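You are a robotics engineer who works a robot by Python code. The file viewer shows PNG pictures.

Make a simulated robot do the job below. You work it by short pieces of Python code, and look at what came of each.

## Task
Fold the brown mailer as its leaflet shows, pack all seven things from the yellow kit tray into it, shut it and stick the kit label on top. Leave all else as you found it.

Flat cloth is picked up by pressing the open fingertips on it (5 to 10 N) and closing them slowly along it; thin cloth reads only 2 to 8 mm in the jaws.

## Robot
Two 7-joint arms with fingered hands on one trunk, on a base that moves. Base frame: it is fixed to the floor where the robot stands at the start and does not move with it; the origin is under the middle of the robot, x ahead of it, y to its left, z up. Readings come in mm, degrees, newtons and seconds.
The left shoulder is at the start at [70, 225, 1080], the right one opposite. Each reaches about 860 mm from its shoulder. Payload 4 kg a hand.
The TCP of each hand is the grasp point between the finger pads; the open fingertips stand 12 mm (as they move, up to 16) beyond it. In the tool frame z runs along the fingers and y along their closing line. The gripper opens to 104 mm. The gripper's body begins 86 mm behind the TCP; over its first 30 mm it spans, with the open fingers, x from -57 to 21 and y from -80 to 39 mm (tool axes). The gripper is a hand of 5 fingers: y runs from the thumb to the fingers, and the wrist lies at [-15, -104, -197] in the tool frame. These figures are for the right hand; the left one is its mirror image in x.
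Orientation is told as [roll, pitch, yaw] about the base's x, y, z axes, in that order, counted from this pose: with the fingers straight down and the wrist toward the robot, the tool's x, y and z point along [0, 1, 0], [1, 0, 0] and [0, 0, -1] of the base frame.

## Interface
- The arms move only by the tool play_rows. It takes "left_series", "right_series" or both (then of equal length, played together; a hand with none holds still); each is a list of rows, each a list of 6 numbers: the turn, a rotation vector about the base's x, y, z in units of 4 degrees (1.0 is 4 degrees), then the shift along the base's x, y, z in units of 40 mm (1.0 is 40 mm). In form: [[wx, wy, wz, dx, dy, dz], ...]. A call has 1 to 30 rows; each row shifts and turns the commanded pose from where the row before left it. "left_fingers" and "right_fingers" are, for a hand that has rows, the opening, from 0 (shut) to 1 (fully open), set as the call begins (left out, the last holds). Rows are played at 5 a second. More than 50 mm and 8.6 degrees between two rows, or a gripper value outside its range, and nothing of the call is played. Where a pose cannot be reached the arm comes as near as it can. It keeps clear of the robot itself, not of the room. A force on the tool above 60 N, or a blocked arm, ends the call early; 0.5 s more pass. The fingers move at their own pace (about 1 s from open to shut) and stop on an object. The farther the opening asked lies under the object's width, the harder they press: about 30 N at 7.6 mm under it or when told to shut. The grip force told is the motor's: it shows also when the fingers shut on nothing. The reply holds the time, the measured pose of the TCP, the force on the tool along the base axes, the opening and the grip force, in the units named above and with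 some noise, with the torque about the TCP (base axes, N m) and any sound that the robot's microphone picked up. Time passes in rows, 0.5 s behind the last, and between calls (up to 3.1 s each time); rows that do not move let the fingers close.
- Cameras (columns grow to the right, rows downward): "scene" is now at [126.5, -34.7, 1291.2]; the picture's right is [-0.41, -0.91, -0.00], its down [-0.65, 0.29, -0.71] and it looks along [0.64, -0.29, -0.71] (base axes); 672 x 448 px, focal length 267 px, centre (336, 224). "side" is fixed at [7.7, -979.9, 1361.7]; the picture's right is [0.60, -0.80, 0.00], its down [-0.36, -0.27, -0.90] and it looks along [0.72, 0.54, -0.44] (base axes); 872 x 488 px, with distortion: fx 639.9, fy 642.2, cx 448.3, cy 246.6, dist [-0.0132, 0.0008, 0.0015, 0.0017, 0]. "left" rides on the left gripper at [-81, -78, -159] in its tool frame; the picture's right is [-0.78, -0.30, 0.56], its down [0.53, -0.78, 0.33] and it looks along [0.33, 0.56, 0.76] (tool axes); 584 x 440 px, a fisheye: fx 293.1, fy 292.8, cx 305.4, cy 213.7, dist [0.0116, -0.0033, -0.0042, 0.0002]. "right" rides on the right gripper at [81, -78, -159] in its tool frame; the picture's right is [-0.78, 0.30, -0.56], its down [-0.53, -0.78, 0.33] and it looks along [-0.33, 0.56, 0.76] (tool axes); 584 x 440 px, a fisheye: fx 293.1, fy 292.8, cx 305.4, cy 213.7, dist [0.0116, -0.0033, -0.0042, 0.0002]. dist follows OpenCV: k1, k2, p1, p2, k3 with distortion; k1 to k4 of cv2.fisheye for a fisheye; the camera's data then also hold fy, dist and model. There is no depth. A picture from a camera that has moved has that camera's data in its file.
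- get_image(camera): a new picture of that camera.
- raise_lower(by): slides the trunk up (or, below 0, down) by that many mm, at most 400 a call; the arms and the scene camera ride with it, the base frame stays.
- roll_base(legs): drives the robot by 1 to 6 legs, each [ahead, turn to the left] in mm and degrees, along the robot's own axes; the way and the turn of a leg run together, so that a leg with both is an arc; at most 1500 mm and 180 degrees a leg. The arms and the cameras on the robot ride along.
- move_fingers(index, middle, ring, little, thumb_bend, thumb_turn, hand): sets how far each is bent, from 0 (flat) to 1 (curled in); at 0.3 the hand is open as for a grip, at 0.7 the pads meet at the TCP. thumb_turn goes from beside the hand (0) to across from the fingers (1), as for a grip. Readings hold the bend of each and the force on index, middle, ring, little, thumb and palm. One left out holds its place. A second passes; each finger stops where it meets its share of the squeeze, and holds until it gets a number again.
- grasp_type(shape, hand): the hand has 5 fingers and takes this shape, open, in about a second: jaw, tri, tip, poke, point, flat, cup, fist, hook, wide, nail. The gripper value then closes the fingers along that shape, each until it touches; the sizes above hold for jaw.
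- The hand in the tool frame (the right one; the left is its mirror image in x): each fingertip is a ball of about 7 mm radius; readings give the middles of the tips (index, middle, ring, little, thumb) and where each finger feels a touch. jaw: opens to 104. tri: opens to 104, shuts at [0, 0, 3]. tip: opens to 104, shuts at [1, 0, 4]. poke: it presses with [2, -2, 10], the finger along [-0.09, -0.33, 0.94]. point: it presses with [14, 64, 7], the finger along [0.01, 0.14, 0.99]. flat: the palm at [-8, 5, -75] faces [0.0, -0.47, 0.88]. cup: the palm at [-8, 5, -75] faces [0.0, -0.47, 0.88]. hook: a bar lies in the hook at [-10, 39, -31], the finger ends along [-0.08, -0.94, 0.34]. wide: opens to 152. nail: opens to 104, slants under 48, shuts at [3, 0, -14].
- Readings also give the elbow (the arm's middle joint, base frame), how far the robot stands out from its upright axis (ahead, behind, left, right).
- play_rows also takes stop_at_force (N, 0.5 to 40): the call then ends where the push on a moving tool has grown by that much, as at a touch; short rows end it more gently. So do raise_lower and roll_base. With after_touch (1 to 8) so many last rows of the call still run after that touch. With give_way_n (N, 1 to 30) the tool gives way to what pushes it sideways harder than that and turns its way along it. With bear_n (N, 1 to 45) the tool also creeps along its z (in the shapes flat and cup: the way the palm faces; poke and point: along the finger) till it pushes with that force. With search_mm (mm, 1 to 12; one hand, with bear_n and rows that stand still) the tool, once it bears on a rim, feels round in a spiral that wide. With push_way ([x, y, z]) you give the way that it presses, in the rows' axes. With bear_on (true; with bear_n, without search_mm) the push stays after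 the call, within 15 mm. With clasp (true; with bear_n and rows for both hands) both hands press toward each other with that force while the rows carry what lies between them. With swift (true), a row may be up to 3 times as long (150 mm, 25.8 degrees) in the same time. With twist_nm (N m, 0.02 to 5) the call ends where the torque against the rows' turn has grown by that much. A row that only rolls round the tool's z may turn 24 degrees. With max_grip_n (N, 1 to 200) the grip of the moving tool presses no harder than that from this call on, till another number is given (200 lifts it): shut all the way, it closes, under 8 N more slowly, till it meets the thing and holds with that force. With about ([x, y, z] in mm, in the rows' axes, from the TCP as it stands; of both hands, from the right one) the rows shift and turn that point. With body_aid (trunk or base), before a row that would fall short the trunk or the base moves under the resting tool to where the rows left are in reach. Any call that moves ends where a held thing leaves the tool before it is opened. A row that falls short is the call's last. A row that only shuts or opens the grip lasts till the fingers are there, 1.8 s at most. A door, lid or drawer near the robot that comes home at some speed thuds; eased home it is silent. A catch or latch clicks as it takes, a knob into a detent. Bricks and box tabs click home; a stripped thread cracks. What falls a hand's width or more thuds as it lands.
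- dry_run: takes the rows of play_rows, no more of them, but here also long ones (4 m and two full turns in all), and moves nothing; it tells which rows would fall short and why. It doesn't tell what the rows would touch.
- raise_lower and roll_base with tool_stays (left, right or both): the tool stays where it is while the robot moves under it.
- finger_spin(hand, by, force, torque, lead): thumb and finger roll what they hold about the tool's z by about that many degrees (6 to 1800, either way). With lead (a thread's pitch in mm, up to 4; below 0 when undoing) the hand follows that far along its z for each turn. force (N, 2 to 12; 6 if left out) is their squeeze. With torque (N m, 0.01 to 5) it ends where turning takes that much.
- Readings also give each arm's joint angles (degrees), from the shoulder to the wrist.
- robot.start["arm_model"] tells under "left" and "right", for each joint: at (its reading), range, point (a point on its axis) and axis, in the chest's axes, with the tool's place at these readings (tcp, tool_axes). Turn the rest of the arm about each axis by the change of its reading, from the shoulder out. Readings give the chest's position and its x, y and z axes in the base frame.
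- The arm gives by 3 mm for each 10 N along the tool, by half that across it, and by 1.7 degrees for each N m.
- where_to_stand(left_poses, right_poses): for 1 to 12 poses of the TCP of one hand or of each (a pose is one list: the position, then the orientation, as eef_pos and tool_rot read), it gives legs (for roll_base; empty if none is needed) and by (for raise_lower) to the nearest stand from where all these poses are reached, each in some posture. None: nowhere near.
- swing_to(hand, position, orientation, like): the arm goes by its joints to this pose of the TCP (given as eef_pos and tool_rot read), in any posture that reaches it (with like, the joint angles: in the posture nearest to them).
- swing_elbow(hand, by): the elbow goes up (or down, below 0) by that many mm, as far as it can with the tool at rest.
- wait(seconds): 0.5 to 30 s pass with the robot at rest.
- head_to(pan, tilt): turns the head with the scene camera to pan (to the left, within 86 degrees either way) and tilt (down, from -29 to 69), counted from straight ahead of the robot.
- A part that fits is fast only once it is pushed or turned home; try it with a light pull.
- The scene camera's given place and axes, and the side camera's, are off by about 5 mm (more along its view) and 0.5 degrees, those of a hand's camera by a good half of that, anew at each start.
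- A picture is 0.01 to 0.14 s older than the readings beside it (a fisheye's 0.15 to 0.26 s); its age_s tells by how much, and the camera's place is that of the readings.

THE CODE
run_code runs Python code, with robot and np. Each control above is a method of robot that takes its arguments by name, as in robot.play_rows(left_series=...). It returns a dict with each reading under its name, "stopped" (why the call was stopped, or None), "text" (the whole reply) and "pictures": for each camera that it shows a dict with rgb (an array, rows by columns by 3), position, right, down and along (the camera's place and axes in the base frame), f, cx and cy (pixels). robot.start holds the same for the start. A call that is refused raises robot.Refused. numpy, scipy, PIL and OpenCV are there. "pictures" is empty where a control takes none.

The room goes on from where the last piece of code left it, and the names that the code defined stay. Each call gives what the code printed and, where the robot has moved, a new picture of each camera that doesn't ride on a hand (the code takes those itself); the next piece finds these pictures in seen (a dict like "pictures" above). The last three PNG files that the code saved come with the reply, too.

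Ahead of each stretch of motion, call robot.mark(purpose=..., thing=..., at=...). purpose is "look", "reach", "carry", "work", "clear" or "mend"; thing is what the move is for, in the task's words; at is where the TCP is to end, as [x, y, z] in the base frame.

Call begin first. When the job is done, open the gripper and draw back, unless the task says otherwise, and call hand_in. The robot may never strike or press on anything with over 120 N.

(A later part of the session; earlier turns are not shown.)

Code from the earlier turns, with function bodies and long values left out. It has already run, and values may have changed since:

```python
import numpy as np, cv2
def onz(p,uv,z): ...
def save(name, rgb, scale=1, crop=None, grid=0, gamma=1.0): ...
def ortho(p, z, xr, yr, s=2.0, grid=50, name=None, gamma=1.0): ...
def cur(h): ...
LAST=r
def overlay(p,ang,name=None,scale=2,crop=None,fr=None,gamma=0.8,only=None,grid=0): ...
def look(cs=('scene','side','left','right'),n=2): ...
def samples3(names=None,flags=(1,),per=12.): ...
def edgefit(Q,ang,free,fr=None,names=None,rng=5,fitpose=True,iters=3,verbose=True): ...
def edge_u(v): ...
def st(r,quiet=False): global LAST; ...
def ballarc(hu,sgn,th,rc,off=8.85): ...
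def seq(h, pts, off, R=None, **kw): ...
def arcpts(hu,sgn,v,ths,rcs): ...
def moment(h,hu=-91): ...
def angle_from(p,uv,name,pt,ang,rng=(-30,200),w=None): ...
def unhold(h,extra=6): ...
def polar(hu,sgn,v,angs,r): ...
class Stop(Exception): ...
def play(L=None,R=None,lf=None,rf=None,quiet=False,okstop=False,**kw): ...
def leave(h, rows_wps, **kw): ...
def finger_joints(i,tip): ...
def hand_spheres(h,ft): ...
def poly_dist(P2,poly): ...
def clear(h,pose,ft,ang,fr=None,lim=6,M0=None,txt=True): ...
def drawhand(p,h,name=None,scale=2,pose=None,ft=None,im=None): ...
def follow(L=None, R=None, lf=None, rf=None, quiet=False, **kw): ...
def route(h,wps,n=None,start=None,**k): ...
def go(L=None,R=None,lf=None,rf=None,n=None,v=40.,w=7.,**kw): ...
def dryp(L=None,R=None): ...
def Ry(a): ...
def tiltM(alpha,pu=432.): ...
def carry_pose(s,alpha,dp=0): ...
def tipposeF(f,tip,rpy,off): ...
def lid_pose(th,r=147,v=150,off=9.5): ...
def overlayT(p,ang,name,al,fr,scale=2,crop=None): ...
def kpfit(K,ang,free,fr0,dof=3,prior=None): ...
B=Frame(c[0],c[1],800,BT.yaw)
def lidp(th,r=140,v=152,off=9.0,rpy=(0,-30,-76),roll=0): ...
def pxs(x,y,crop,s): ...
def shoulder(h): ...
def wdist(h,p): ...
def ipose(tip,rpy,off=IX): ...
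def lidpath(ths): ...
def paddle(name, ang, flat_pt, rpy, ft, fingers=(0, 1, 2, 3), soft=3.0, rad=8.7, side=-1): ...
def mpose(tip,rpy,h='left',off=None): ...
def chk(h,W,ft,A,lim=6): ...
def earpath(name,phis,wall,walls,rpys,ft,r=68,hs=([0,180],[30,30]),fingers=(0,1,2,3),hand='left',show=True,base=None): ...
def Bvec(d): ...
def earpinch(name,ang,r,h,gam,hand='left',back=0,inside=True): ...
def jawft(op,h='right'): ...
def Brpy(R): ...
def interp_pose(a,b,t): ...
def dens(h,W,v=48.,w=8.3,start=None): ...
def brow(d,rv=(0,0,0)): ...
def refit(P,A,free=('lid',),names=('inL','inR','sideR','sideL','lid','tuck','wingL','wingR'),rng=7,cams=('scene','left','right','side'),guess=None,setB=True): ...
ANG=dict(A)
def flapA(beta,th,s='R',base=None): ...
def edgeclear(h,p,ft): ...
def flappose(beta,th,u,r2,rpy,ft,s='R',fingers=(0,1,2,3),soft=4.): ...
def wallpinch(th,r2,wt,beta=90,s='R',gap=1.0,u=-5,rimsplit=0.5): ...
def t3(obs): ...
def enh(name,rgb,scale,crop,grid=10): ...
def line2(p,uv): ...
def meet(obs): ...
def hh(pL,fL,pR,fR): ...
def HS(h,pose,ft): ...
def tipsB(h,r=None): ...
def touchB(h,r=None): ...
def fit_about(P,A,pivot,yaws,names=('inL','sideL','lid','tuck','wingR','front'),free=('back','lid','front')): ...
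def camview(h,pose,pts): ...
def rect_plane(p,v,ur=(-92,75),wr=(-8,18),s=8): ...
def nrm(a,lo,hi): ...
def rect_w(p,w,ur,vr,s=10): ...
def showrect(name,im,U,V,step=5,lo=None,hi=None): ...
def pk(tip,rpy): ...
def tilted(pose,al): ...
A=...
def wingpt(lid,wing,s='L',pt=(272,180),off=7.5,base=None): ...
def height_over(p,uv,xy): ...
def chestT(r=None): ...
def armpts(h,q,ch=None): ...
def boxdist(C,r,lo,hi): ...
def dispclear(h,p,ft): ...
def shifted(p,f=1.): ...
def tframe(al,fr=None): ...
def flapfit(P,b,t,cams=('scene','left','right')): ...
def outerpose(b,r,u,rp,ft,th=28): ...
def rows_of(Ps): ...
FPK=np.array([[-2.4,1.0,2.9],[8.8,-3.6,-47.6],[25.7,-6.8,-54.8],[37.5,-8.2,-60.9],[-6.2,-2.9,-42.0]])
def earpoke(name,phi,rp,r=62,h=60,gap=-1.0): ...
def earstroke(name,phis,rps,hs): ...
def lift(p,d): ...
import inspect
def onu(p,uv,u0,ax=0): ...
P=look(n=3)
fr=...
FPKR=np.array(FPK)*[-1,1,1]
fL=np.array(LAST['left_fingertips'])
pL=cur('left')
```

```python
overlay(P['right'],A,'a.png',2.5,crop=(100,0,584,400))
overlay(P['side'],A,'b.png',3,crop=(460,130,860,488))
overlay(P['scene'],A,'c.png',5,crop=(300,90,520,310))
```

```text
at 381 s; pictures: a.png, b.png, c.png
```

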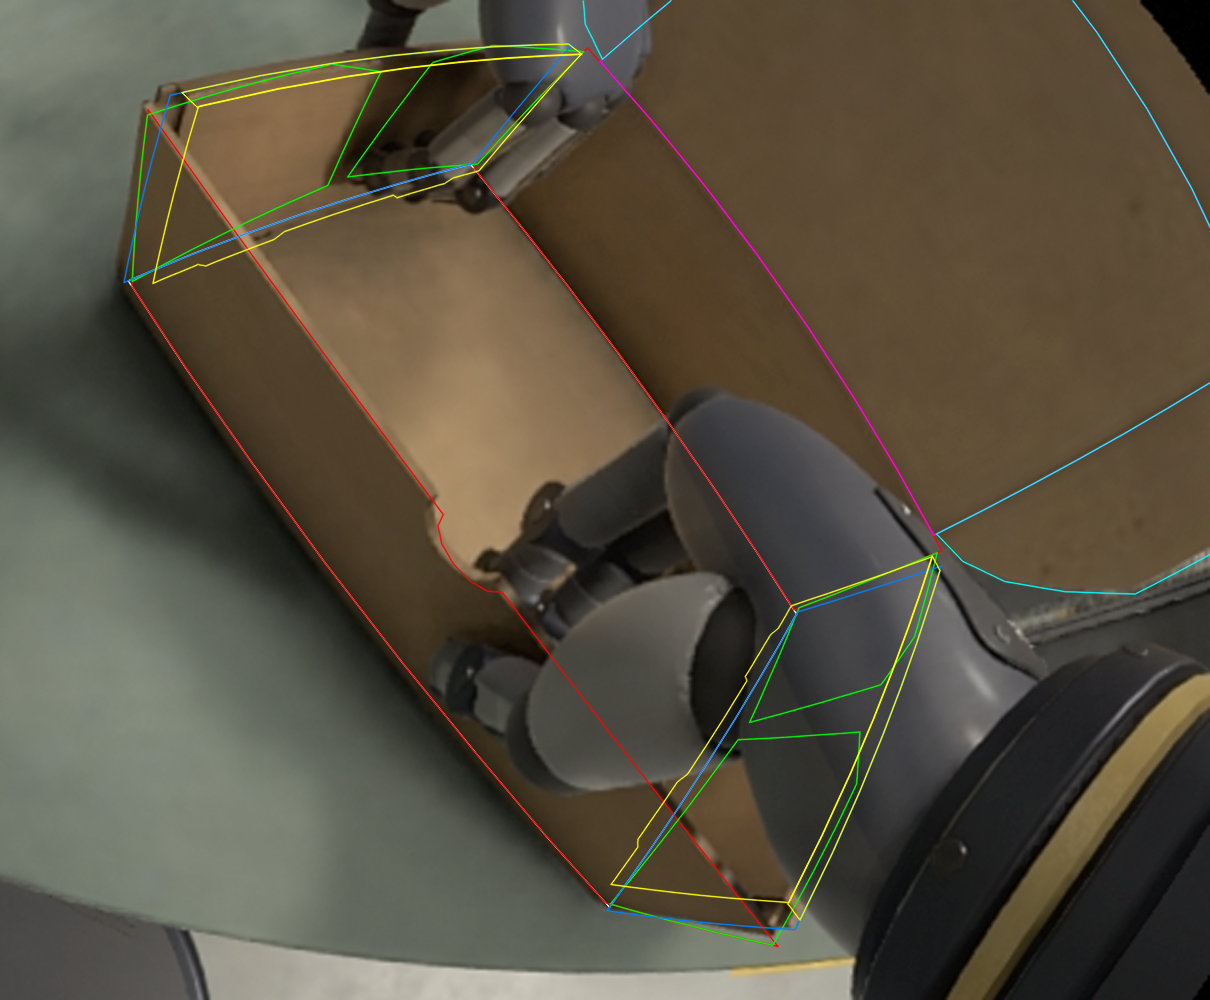

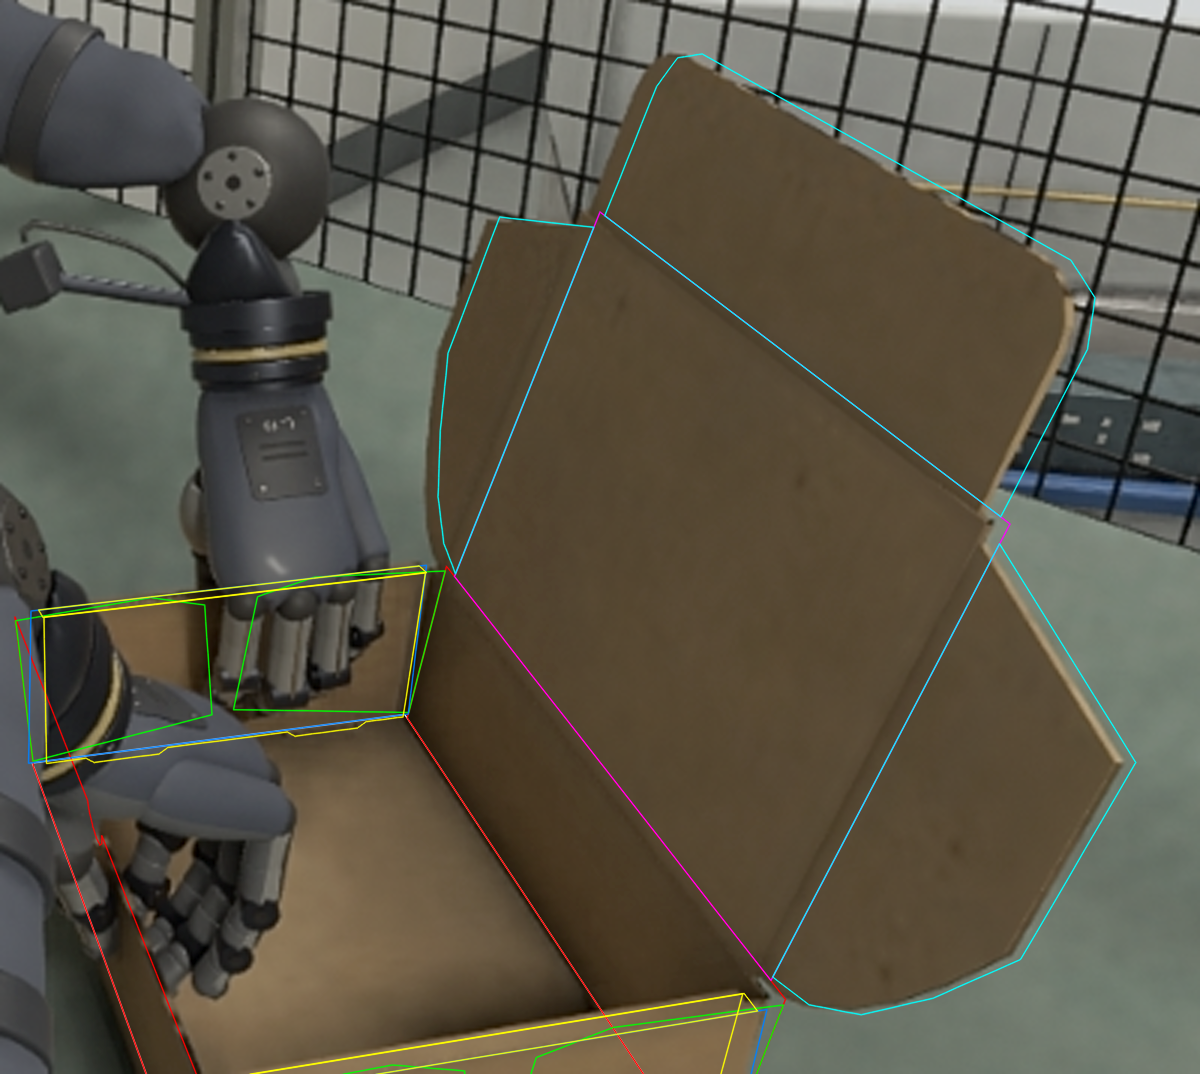

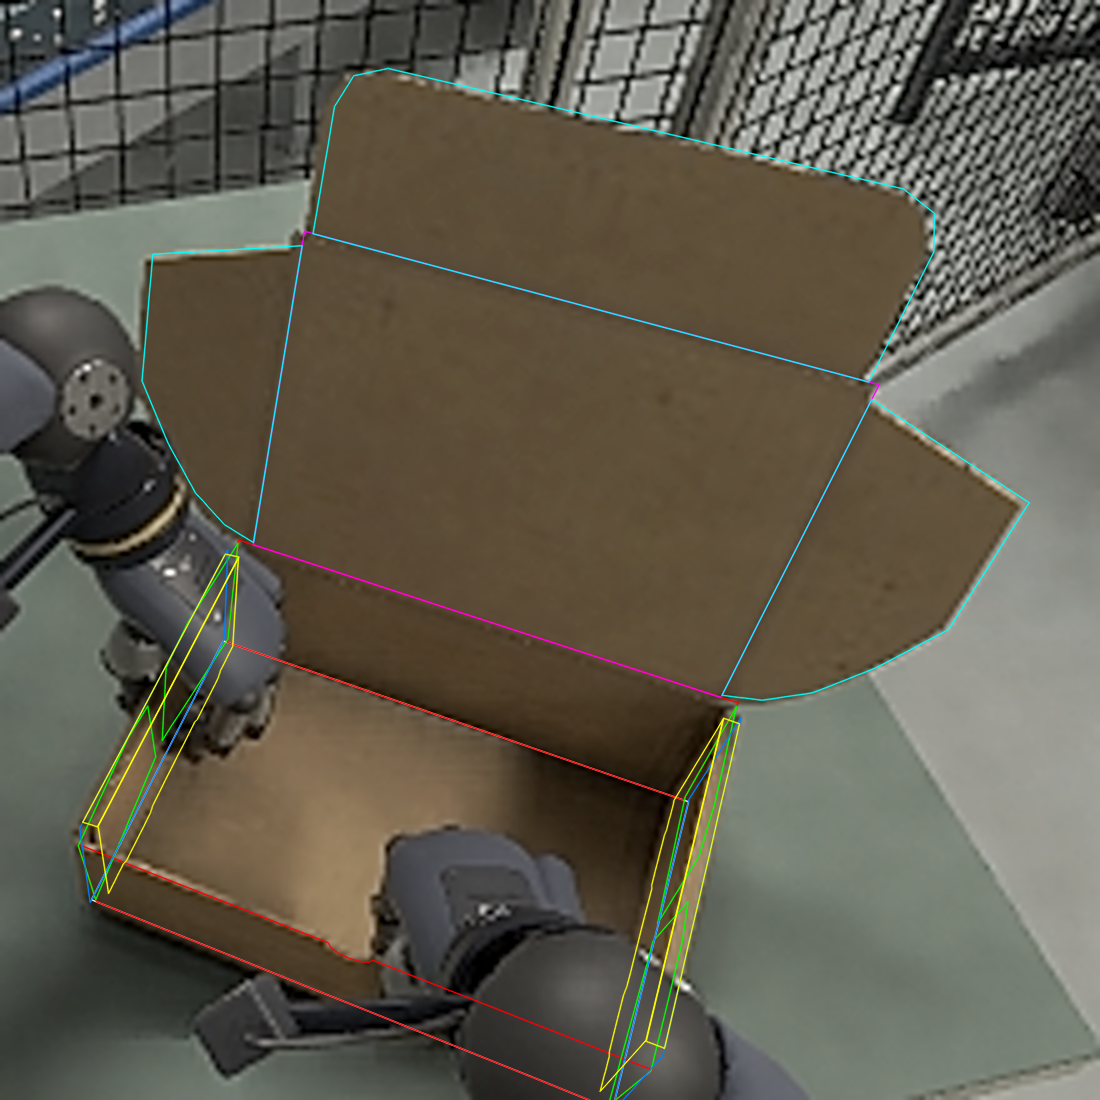

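```python
robot.mark(purpose='clear',thing='front wall of the mailer',at=B.w([-97,-20,135]).round().tolist())
rows=[brow([0,0,2.5])]*3+[brow([0,0,3]),brow([-1,0,12]),brow([-1,0,22]),brow([-1,4,24]),brow([0,10,18])]
r=st(robot.play_rows(right_series=rows,right_fingers=0.3))
if r['stopped']: print(r['stopped'])
print(tipsB('left'),touchB('left'),tipsB('right'))
```

```text
t 383.2
   L [0.2, 136.1, 40.6] [-0.1, 14.1, -90.0] F [-4.0, 5.0, 16.1] open 9.5 ff [10.5, 6.8, 1.1, 0.0, 23.6, 0.0]
   R [-95.1, -16.5, 133.6] [0.3, 2.6, 22.8] F [0.5, -0.4, -0.3] open 32.8 ff [0.0, 0.1, 0.0, 0.1, 0.0, 0.0]
[[-4.9, 127.5, 37.2], [10.7, 128.2, 36.2], [27.8, 127.3, 40.1], [43.2, 124.0, 50.1], [-1.0, 146.6, 41.3]] [[-4.3, 132.7, 37.1], [9.9, 132.6, 35.4], [27.5, 132.5, 40.8], None, [-1.0, 142.1, 41.2]] [[-76.0, -2.5, 128.2], [-69.6, -18.0, 128.9], [-62.8, -32.5, 132.0], [-53.7, -44.9, 144.5], [-116.4, -25.5, 131.9]]
at 383 s; pictures: scene, side
```

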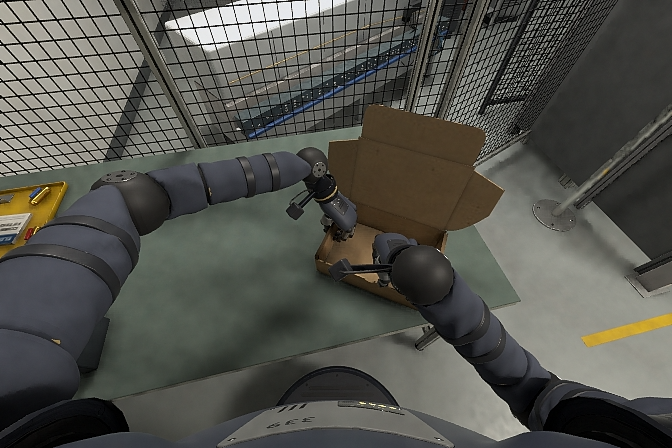

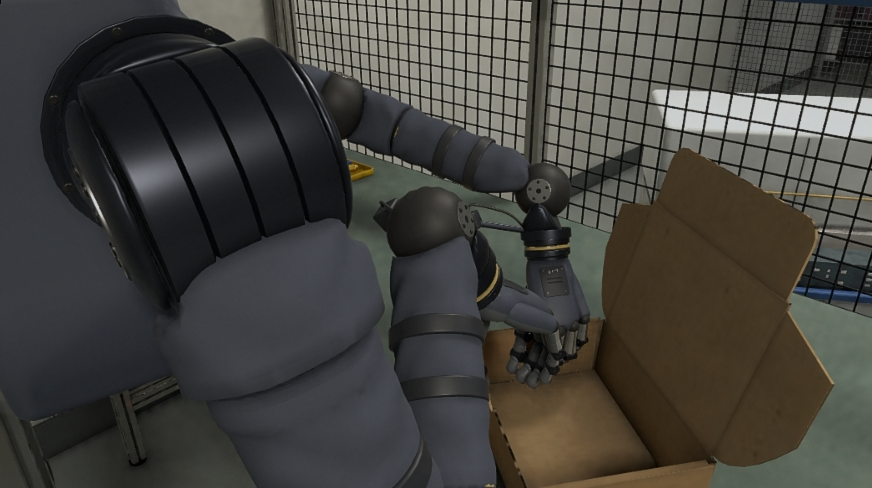

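```python
pk=mpose([-74,132.3,102],(5,-10,16),'right',off=(2.4,1,2.9))
robot.mark(purpose='reach',thing='top of the left inner wall of the mailer',at=pk[0].round().tolist())
r=st(robot.grasp_type(shape='poke',hand='right'),True)
fR=np.array(LAST['right_fingertips']); print(fR)
Ps=route('right',[lift(pk,[-4,-25,18]),pk],v=30)
fL=np.array(LAST['left_fingertips']); pL=cur('left')
print([hh(pL,fL,p,fR)[0] for p in Ps]); print([B.l(p[0]).round().tolist() for p in Ps])
print(dryp(R=Ps))
```

```text
[[  1.6   5.9   5.1]
 [ -8.5  -3.4 -41.4]
 [-24.5  -7.7 -52.9]
 [-38.2  -7.6 -56.4]
 [ 11.3  -0.6 -36. ]]
[94.4, 75.7, 58.9, 44.0, 30.0, 18.5, 17.0]
[[-93.0, -4.0, 133.0], [-90.0, 21.0, 130.0], [-86.0, 47.0, 128.0], [-83.0, 72.0, 126.0], [-80.0, 97.0, 123.0], [-76.0, 119.0, 112.0], [-75.0, 129.0, 104.0]]
every row is in reach
at 385 s; pictures: scene, side
```

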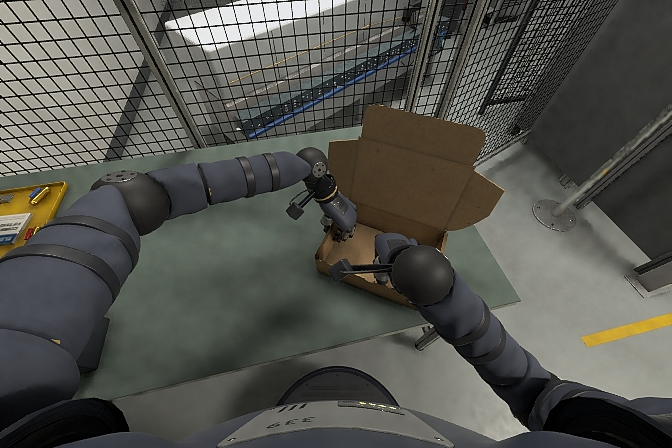

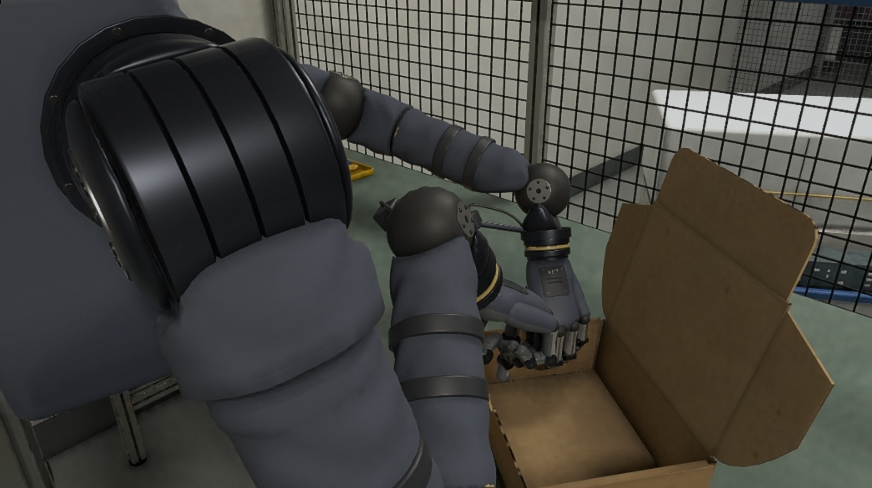

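```python
r=follow(R=Ps)
print(tipsB('right'),touchB('left'))
P=look(n=3)
save('a.png',P['left']['rgb'],5,crop=(300,100,500,300))
save('b.png',P['right']['rgb'],4,crop=(170,130,420,360))
```

```text
t 386.7
   L [-0.1, 136.2, 40.5] [-0.1, 14.0, -90.1] F [-2.6, 5.2, 14.9] open 8.8 ff [9.9, 7.0, 1.5, 0.0, 23.7, 0.1]
   R [-77.9, 132.7, 100.8] [5.1, -9.7, 15.8] F [0.0, -0.5, -0.2] open 0.1 ff [0.0, 0.0, 0.1, 0.0, 0.0, 0.1]
[[-79.1, 136.1, 98.0], [-85.6, 118.2, 145.4], [-84.6, 99.9, 151.4], [-83.8, 86.8, 155.6], [-88.1, 132.8, 140.2]] [[-6.5, 132.2, 36.5], [11.7, 132.9, 35.1], [26.3, 132.9, 40.7], None, [-0.1, 142.9, 41.1]]
at 387 s; pictures: scene, side, a.png, b.png
```

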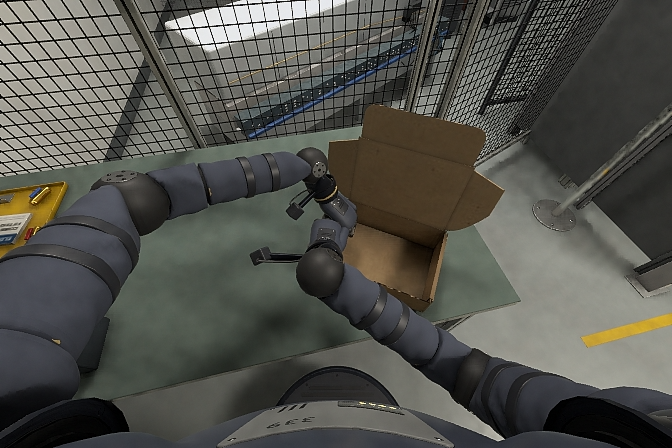

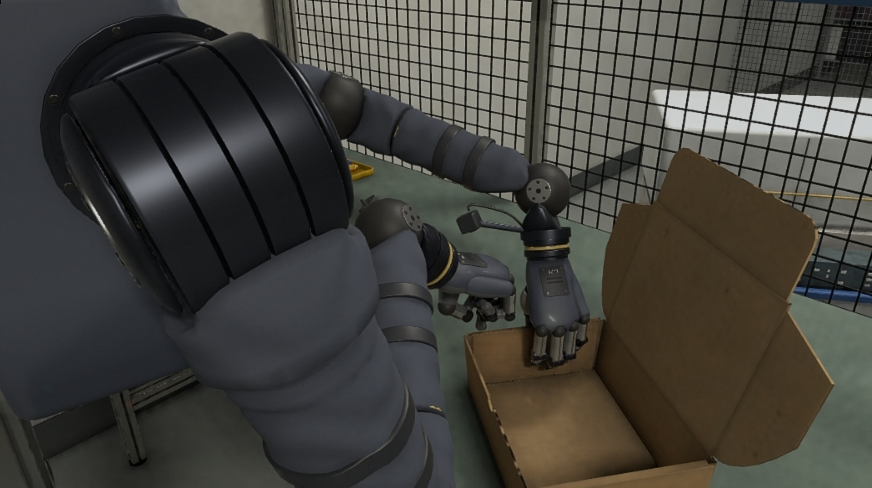

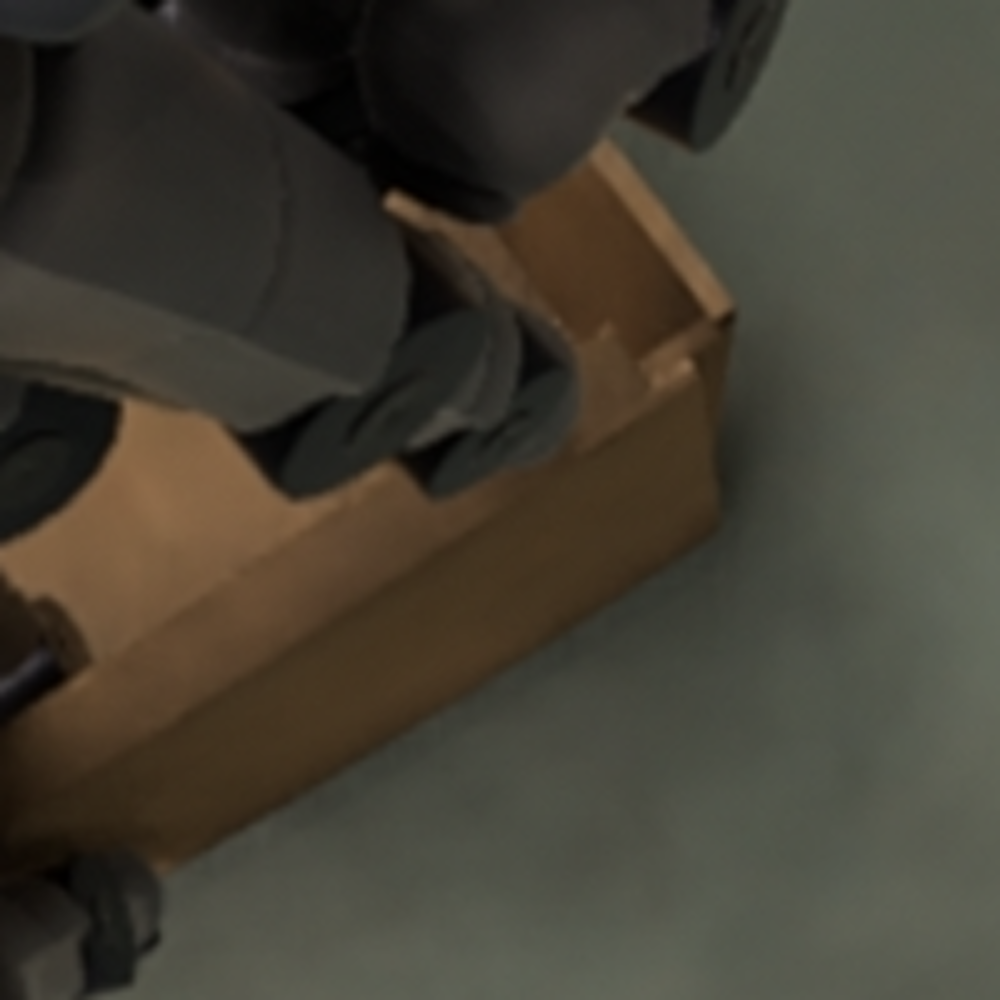

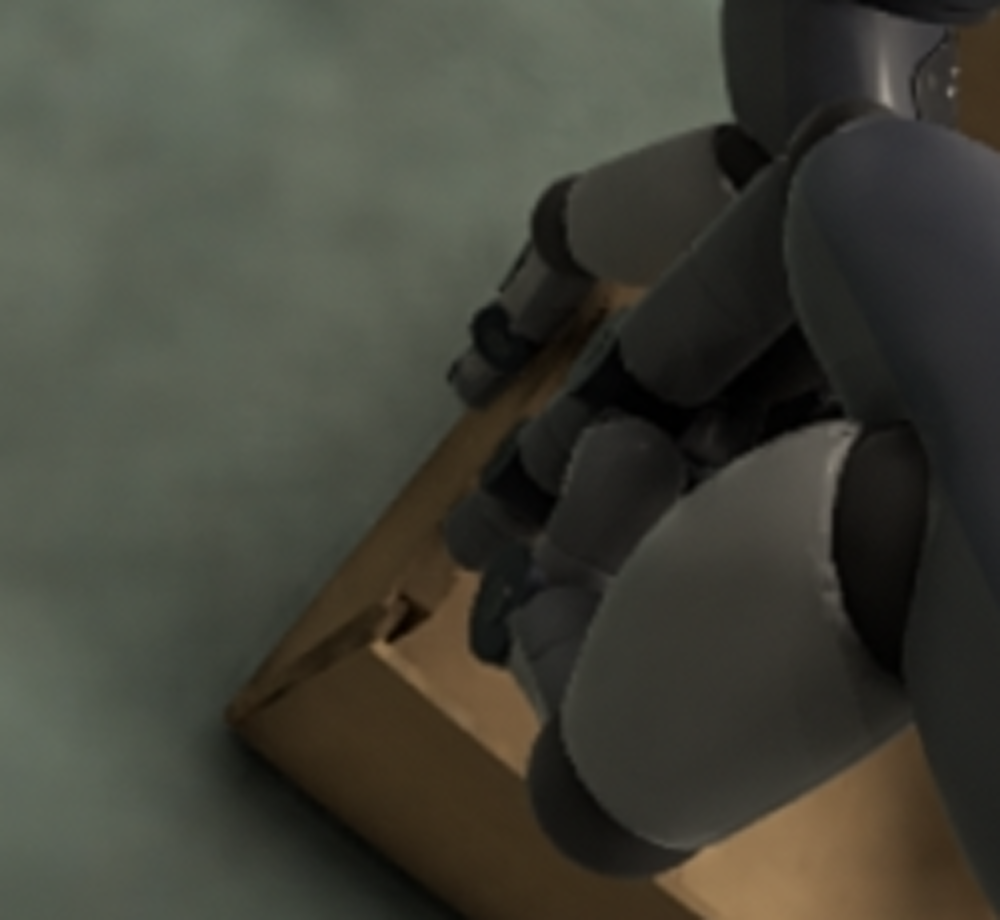

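```python
robot.mark(purpose='work',thing='left inner wall tabs of the mailer',at=B.w([-75,129,88]).round().tolist())
r=st(robot.play_rows(right_series=[brow([1.5,-1.7,0.3]),brow([1.5,-1.7,-0.3]),brow([0,0,-3]),brow([0,0,-3])]))
print(tipsB('right')[0],touchB('right'))
if not r['stopped']:
    r=st(robot.play_rows(right_series=[brow([0,0,-2.5])]*5+[brow([0,0,0])]*2,left_series=[brow([0,0.4,0.6])]*5+[brow([0,0,0])]*2,left_fingers=0.0,max_grip_n=9))
    print(tipsB('right')[0],touchB('right'),touchB('left'))
```

```text
t 387.7
   L [-0.1, 136.2, 40.5] [-0.1, 14.1, -90.1] F [-3.5, 5.0, 14.8] open 8.8 ff [9.8, 6.7, 1.4, 0.1, 23.7, 0.0]
   R [-74.9, 126.4, 96.6] [5.1, -9.7, 15.8] F [-0.3, 0.0, 2.4] open 0.1 ff [1.8, 0.0, 0.1, 0.0, 0.1, 0.0]
[-76.1, 129.8, 93.8] [[-72.6, 132.6, 87.0], None, None, None, None]
t 389.7
   L [-0.2, 136.0, 42.1] [0.0, 14.4, -89.9] F [1.2, 3.3, 5.5] open 10.0 ff [1.8, 1.6, 0.0, 0.0, 6.6, 0.0]
   R [-73.3, 126.7, 95.1] [5.7, -10.6, 15.8] F [-1.7, -2.6, 18.7] open 0.1 ff [19.7, 0.0, 0.1, 0.0, 0.0, 0.0]
   >> heard: click, click
[-76.4, 129.2, 92.0] [[-71.5, 133.0, 86.4], None, None, None, None] [[-6.6, 130.9, 35.1], [10.1, 131.0, 36.5], None, None, [-0.1, 141.1, 42.6]]
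at 390 s; pictures: scene, side
```

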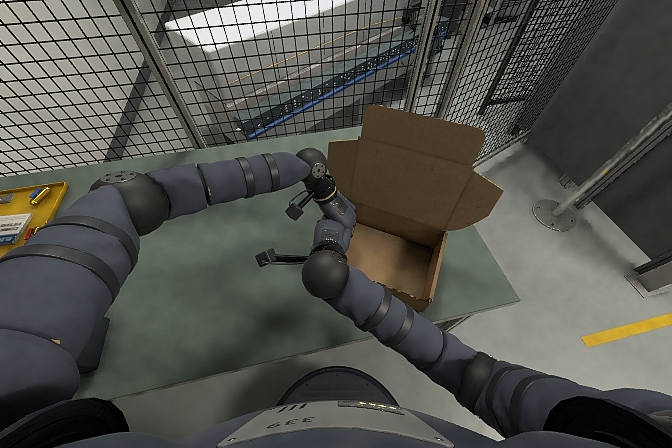

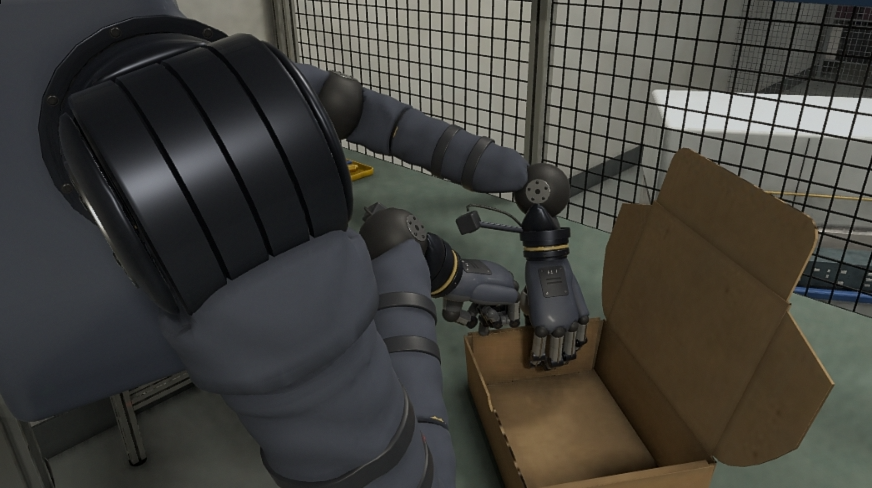

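```python
A.update(sideL=90,rimL=90,inL=90); ANG.update(A)
robot.mark(purpose='clear',thing='left wall of the mailer',at=B.w([-150,-20,190]).round().tolist())
rows=[brow([0,0,7]),brow([0,0,10]),brow([-3,-3,20]),brow([-12,-18,25],[-1,1,-1]),brow([-16,-32,22],[-1,2,-2]),brow([-16,-36,14],[-1,2,-2]),brow([-14,-32,6],[-1,2,-2]),brow([-10,-20,2],[-1,1,-1])]
r=st(robot.play_rows(right_series=rows))
robot.mark(purpose='look',thing='yellow kit tray')
r=st(robot.head_to(pan=58,tilt=32),True)
print(r['text'])
P=look(n=4)
save('a.png',P['scene']['rgb'],2)
save('b.png',P['side']['rgb'],1.5)
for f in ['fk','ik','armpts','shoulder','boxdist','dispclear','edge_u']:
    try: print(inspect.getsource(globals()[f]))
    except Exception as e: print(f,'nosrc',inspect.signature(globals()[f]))
print(robot.start['arm_model']['left'])
```

```text
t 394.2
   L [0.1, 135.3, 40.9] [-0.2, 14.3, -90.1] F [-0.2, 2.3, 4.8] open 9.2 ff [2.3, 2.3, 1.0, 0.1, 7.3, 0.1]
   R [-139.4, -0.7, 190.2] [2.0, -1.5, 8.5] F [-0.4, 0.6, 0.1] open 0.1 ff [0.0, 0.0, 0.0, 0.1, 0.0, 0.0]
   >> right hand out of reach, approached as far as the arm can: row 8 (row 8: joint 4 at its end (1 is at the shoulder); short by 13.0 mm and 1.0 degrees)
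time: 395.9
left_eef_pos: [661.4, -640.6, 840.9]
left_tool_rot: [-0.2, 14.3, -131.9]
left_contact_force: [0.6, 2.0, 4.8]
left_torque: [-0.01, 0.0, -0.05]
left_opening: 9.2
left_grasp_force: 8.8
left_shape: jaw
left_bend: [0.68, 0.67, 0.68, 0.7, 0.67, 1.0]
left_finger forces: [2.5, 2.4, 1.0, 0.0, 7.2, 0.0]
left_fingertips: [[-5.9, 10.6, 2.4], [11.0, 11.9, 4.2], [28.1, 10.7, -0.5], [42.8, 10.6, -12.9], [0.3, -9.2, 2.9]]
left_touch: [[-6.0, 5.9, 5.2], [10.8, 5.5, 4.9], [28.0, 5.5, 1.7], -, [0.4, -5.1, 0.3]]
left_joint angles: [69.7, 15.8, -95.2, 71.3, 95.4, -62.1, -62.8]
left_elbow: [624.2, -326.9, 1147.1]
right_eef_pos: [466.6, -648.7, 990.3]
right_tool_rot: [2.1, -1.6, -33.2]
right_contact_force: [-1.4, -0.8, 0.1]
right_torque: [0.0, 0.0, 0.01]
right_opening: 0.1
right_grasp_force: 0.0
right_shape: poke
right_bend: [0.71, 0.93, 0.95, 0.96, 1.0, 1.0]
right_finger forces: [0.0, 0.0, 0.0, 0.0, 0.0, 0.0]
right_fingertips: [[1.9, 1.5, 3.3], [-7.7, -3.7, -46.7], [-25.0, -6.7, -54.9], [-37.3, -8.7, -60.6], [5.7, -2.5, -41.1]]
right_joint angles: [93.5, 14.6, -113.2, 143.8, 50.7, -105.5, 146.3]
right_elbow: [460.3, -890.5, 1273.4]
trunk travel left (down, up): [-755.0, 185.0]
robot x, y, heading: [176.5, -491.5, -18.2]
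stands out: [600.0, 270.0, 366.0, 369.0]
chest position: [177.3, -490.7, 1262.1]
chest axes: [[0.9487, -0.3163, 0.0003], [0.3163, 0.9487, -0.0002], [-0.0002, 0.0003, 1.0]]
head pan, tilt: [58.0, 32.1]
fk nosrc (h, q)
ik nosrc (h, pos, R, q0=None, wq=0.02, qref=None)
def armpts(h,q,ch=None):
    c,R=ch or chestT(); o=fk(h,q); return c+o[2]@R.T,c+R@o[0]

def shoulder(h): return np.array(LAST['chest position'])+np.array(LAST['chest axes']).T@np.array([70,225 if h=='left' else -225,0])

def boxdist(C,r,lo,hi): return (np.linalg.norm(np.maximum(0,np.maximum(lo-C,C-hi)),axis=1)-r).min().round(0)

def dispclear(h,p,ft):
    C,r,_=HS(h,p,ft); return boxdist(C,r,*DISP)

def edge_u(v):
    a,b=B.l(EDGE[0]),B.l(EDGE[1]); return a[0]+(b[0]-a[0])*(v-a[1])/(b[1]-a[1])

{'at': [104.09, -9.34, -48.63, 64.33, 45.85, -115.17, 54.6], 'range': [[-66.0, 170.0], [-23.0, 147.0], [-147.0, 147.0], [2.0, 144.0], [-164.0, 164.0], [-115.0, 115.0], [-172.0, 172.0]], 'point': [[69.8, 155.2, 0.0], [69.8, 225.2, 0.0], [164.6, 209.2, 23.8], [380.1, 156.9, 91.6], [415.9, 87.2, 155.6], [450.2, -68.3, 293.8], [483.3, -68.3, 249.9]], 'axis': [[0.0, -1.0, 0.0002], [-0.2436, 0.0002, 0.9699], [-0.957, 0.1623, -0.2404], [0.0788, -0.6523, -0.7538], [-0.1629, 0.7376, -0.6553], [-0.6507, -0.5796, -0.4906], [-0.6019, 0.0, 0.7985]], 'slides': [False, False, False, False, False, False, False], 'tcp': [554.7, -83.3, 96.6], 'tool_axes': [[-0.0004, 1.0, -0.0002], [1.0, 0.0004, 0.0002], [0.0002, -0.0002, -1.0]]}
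at 396 s; pictures: scene, side, a.png, b.png
```

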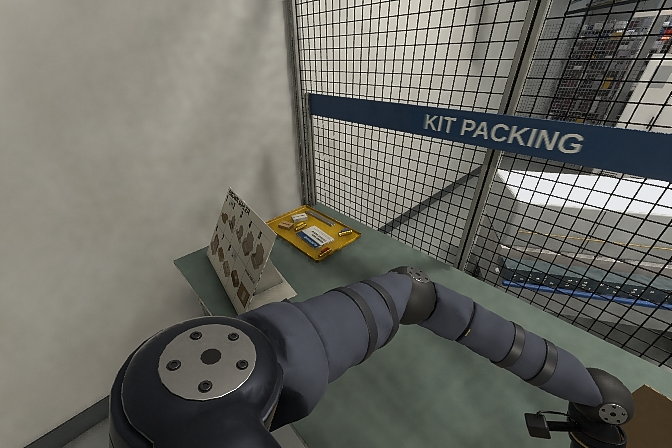

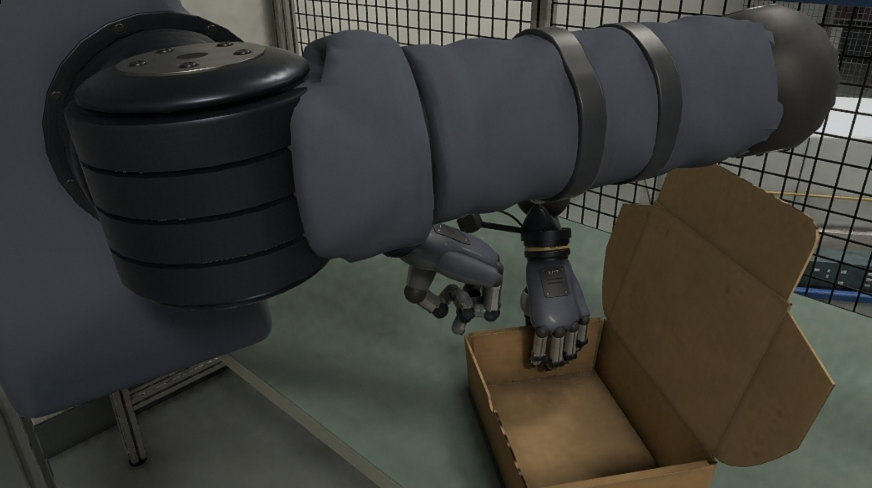

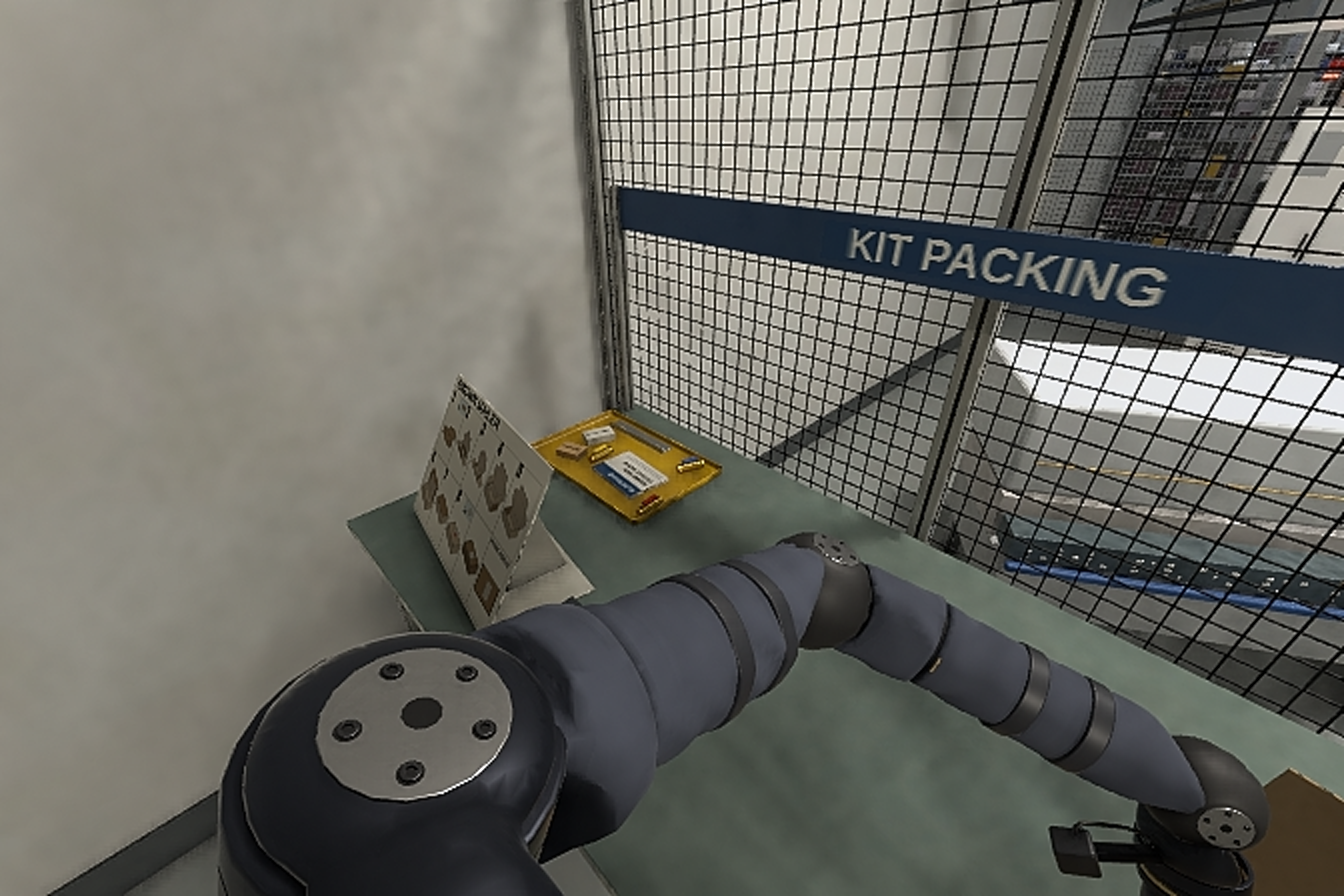

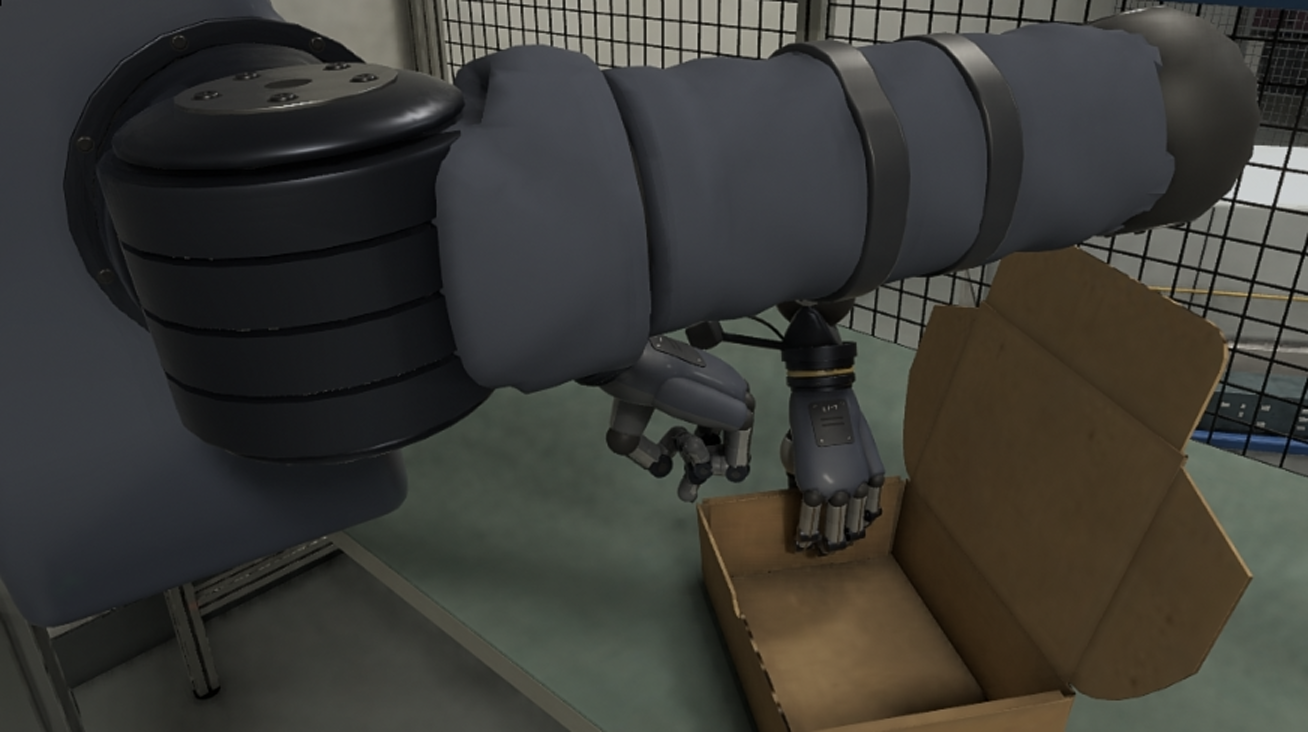

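```python
PT=look(('scene',),n=12)['scene']
save('a.png',PT['rgb'],10,crop=(255,195,370,270),grid=10)
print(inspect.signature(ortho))
print(PT['position'])
```

```text
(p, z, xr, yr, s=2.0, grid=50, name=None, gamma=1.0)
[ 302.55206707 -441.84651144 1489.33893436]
at 396 s; pictures: a.png
```

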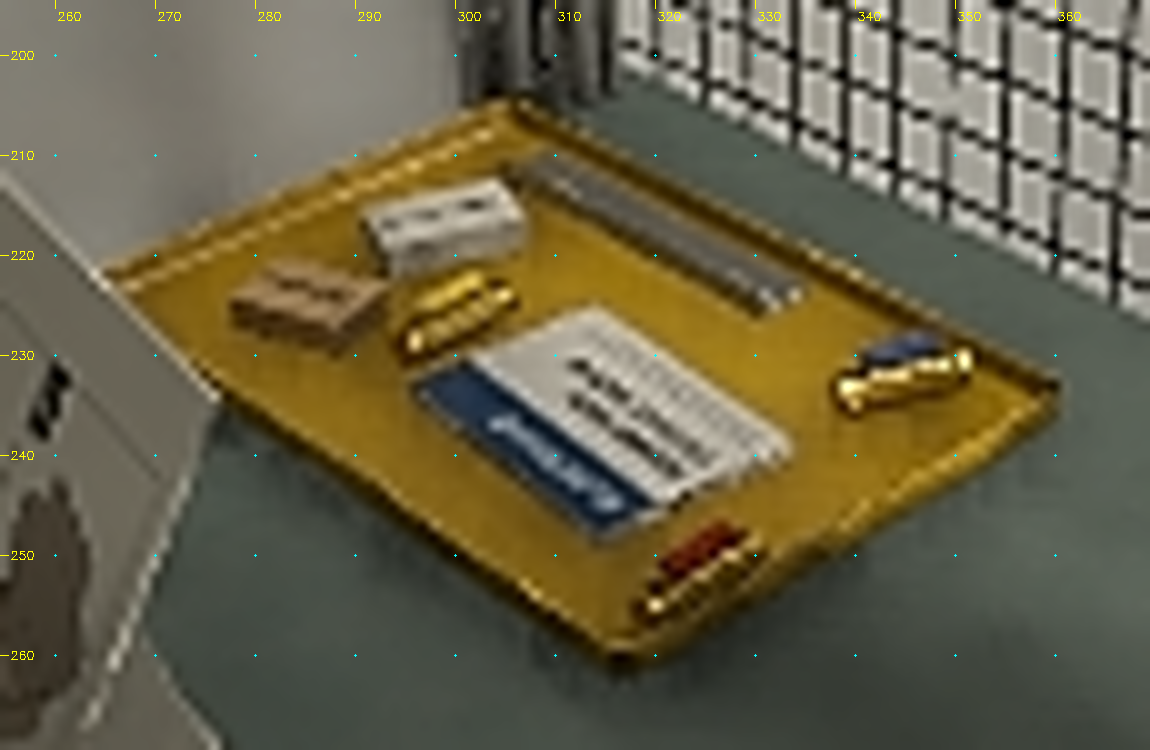

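```python
im=ortho(PT,812,(850,1280),(60,600),s=2.0,grid=50,name='a.png')
for n,uv,z in [('tray near right',(316.5,259),822),('tray far right',(360.5,233),822),('tray far left',(305.5,204),822),('tray nr bottom',(316.5,261.7),800),
 ('bk1',(295.5,233.5),806),('bk2',(314,225),806),('bk3',(334,239.5),806),('bk4',(315,248.5),806),
 ('bar1',(306.5,211.3),812),('bar2',(333,224.5),812),
 ('wh1',(290.5,215.7),835),('wh2',(304,212.2),835),('wh3',(307.3,216),835),('wh4',(293.5,219.5),835),('wh4b',(293.7,222.8),803),
 ('br1',(277.5,224.3),828),('br2',(283.5,220.2),828),('br3',(294,222.8),828),('br4',(288.5,227),828),('br4b',(288.5,230),803),
 ('ye1',(294.5,229.5),815),('ye2',(306,223.5),815),('re1',(318.5,255.8),815),('re2',(330,249.3),815),('bl1',(338,234.3),815),('bl2',(352,230.3),815),
 ('lf TR',(276.5,234.3),1066),('lf TL',(230,187),1066),('foot',(297.5,294),803)]:
    print(n,np.ravel(onz(PT,uv,z)).round())
```

```text
tray near right [880. 135. 822.]
tray far right [1138.  106.  822.]
tray far left [1181.  496.  822.]
tray nr bottom [887. 143. 800.]
bk1 [967. 348. 806.]
bk2 [1074.  333.  806.]
bk3 [1042.  181.  806.]
bk4 [941. 201. 806.]
bar1 [1140.  448.  812.]
bar2 [1127.  258.  812.]
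wh1 [1031.  448.  835.]
wh2 [1097.  421.  835.]
wh3 [1080.  382.  835.]
wh4 [1015.  410.  835.]
wh4b [1029.  427.  803.]
br1 [946. 445. 828.]
br2 [988. 451. 828.]
br3 [1004.  394.  828.]
br4 [962. 387. 828.]
br4b [970. 399. 803.]
ye1 [978. 366. 815.]
ye2 [1049.  361.  815.]
re1 [906. 149. 815.]
re2 [967. 141. 815.]
bl1 [1074.  184.  815.]
bl2 [1140.  155.  815.]
lf TR [ 678.   86. 1066.]
lf TL [ 777.  481. 1066.]
foot [718.  74. 803.]
at 396 s; pictures: a.png
```

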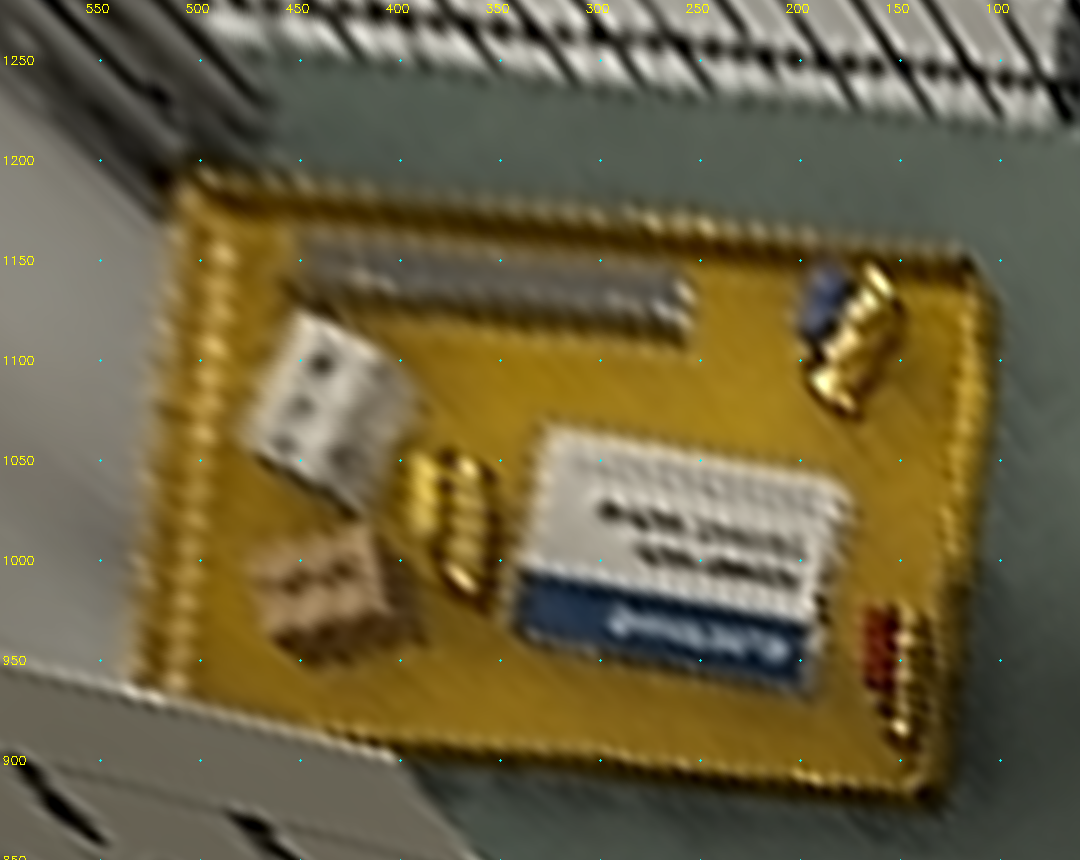

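```python
S0=robot.start['pictures']['side']
save('a.png',S0['rgb'],1.6,grid=50)
print({k:robot.start[k] for k in robot.start if k not in ('pictures','arm_model','text')})
```

```text
{'stopped': None, 'time': 0.0, 'left_eef_pos': [555.4, -84.4, 1176.6], 'left_tool_rot': [0.0, 0.0, 0.0], 'left_contact_force': [0.3, -0.7, 0.2], 'left_torque': [0.03, 0.04, 0.04], 'left_opening': 103.6, 'left_grasp_force': 0.1, 'left_shape': 'jaw', 'left_bend': [0.3, 0.3, 0.3, 0.3, 0.3, 0.97], 'left_finger forces': [0.0, 0.1, 0.0, 0.1, 0.1, 0.0], 'left_fingertips': [[-5.9, 58.3, 2.4], [11.2, 58.7, 4.6], [28.8, 59.9, -0.7], [42.3, 56.6, -18.4], [-0.3, -59.1, 2.3]], 'left_joint angles': [104.1, -9.3, -48.6, 64.3, 45.8, -115.2, 54.6], 'left_elbow': [381.2, 161.3, 1169.4], 'right_eef_pos': [339.8, -406.8, 1051.2], 'right_tool_rot': [0.0, -0.1, 0.0], 'right_contact_force': [-0.4, 0.0, 0.0], 'right_torque': [0.01, -0.01, 0.0], 'right_opening': 103.7, 'right_grasp_force': 0.0, 'right_shape': 'jaw', 'right_bend': [0.3, 0.3, 0.3, 0.3, 0.3, 0.97], 'right_finger forces': [0.0, 0.1, 0.0, 0.0, 0.0, 0.0], 'right_fingertips': [[6.4, 58.5, 2.8], [-10.5, 59.3, 4.1], [-28.1, 59.2, -0.1], [-43.1, 57.8, -18.9], [-0.5, -58.9, 2.2]], 'right_joint angles': [2.3, 74.4, 50.8, 130.1, 89.6, -109.6, 29.3], 'right_elbow': [87.2, -548.5, 1006.9], 'trunk travel left (down, up)': [-575.0, 365.0], 'robot x, y, heading': [-1.0, 3.0, -0.1], 'stands out': [631.0, 270.0, 308.0, 619.0], 'chest position': [0.1, 0.6, 1080.0], 'chest axes': [[1.0, 0.0, -0.0002], [0.0, 1.0, 0.0002], [0.0002, -0.0002, 1.0]], 'head pan, tilt': [-24.2, 45.1]}
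at 396 s; pictures: a.png
```

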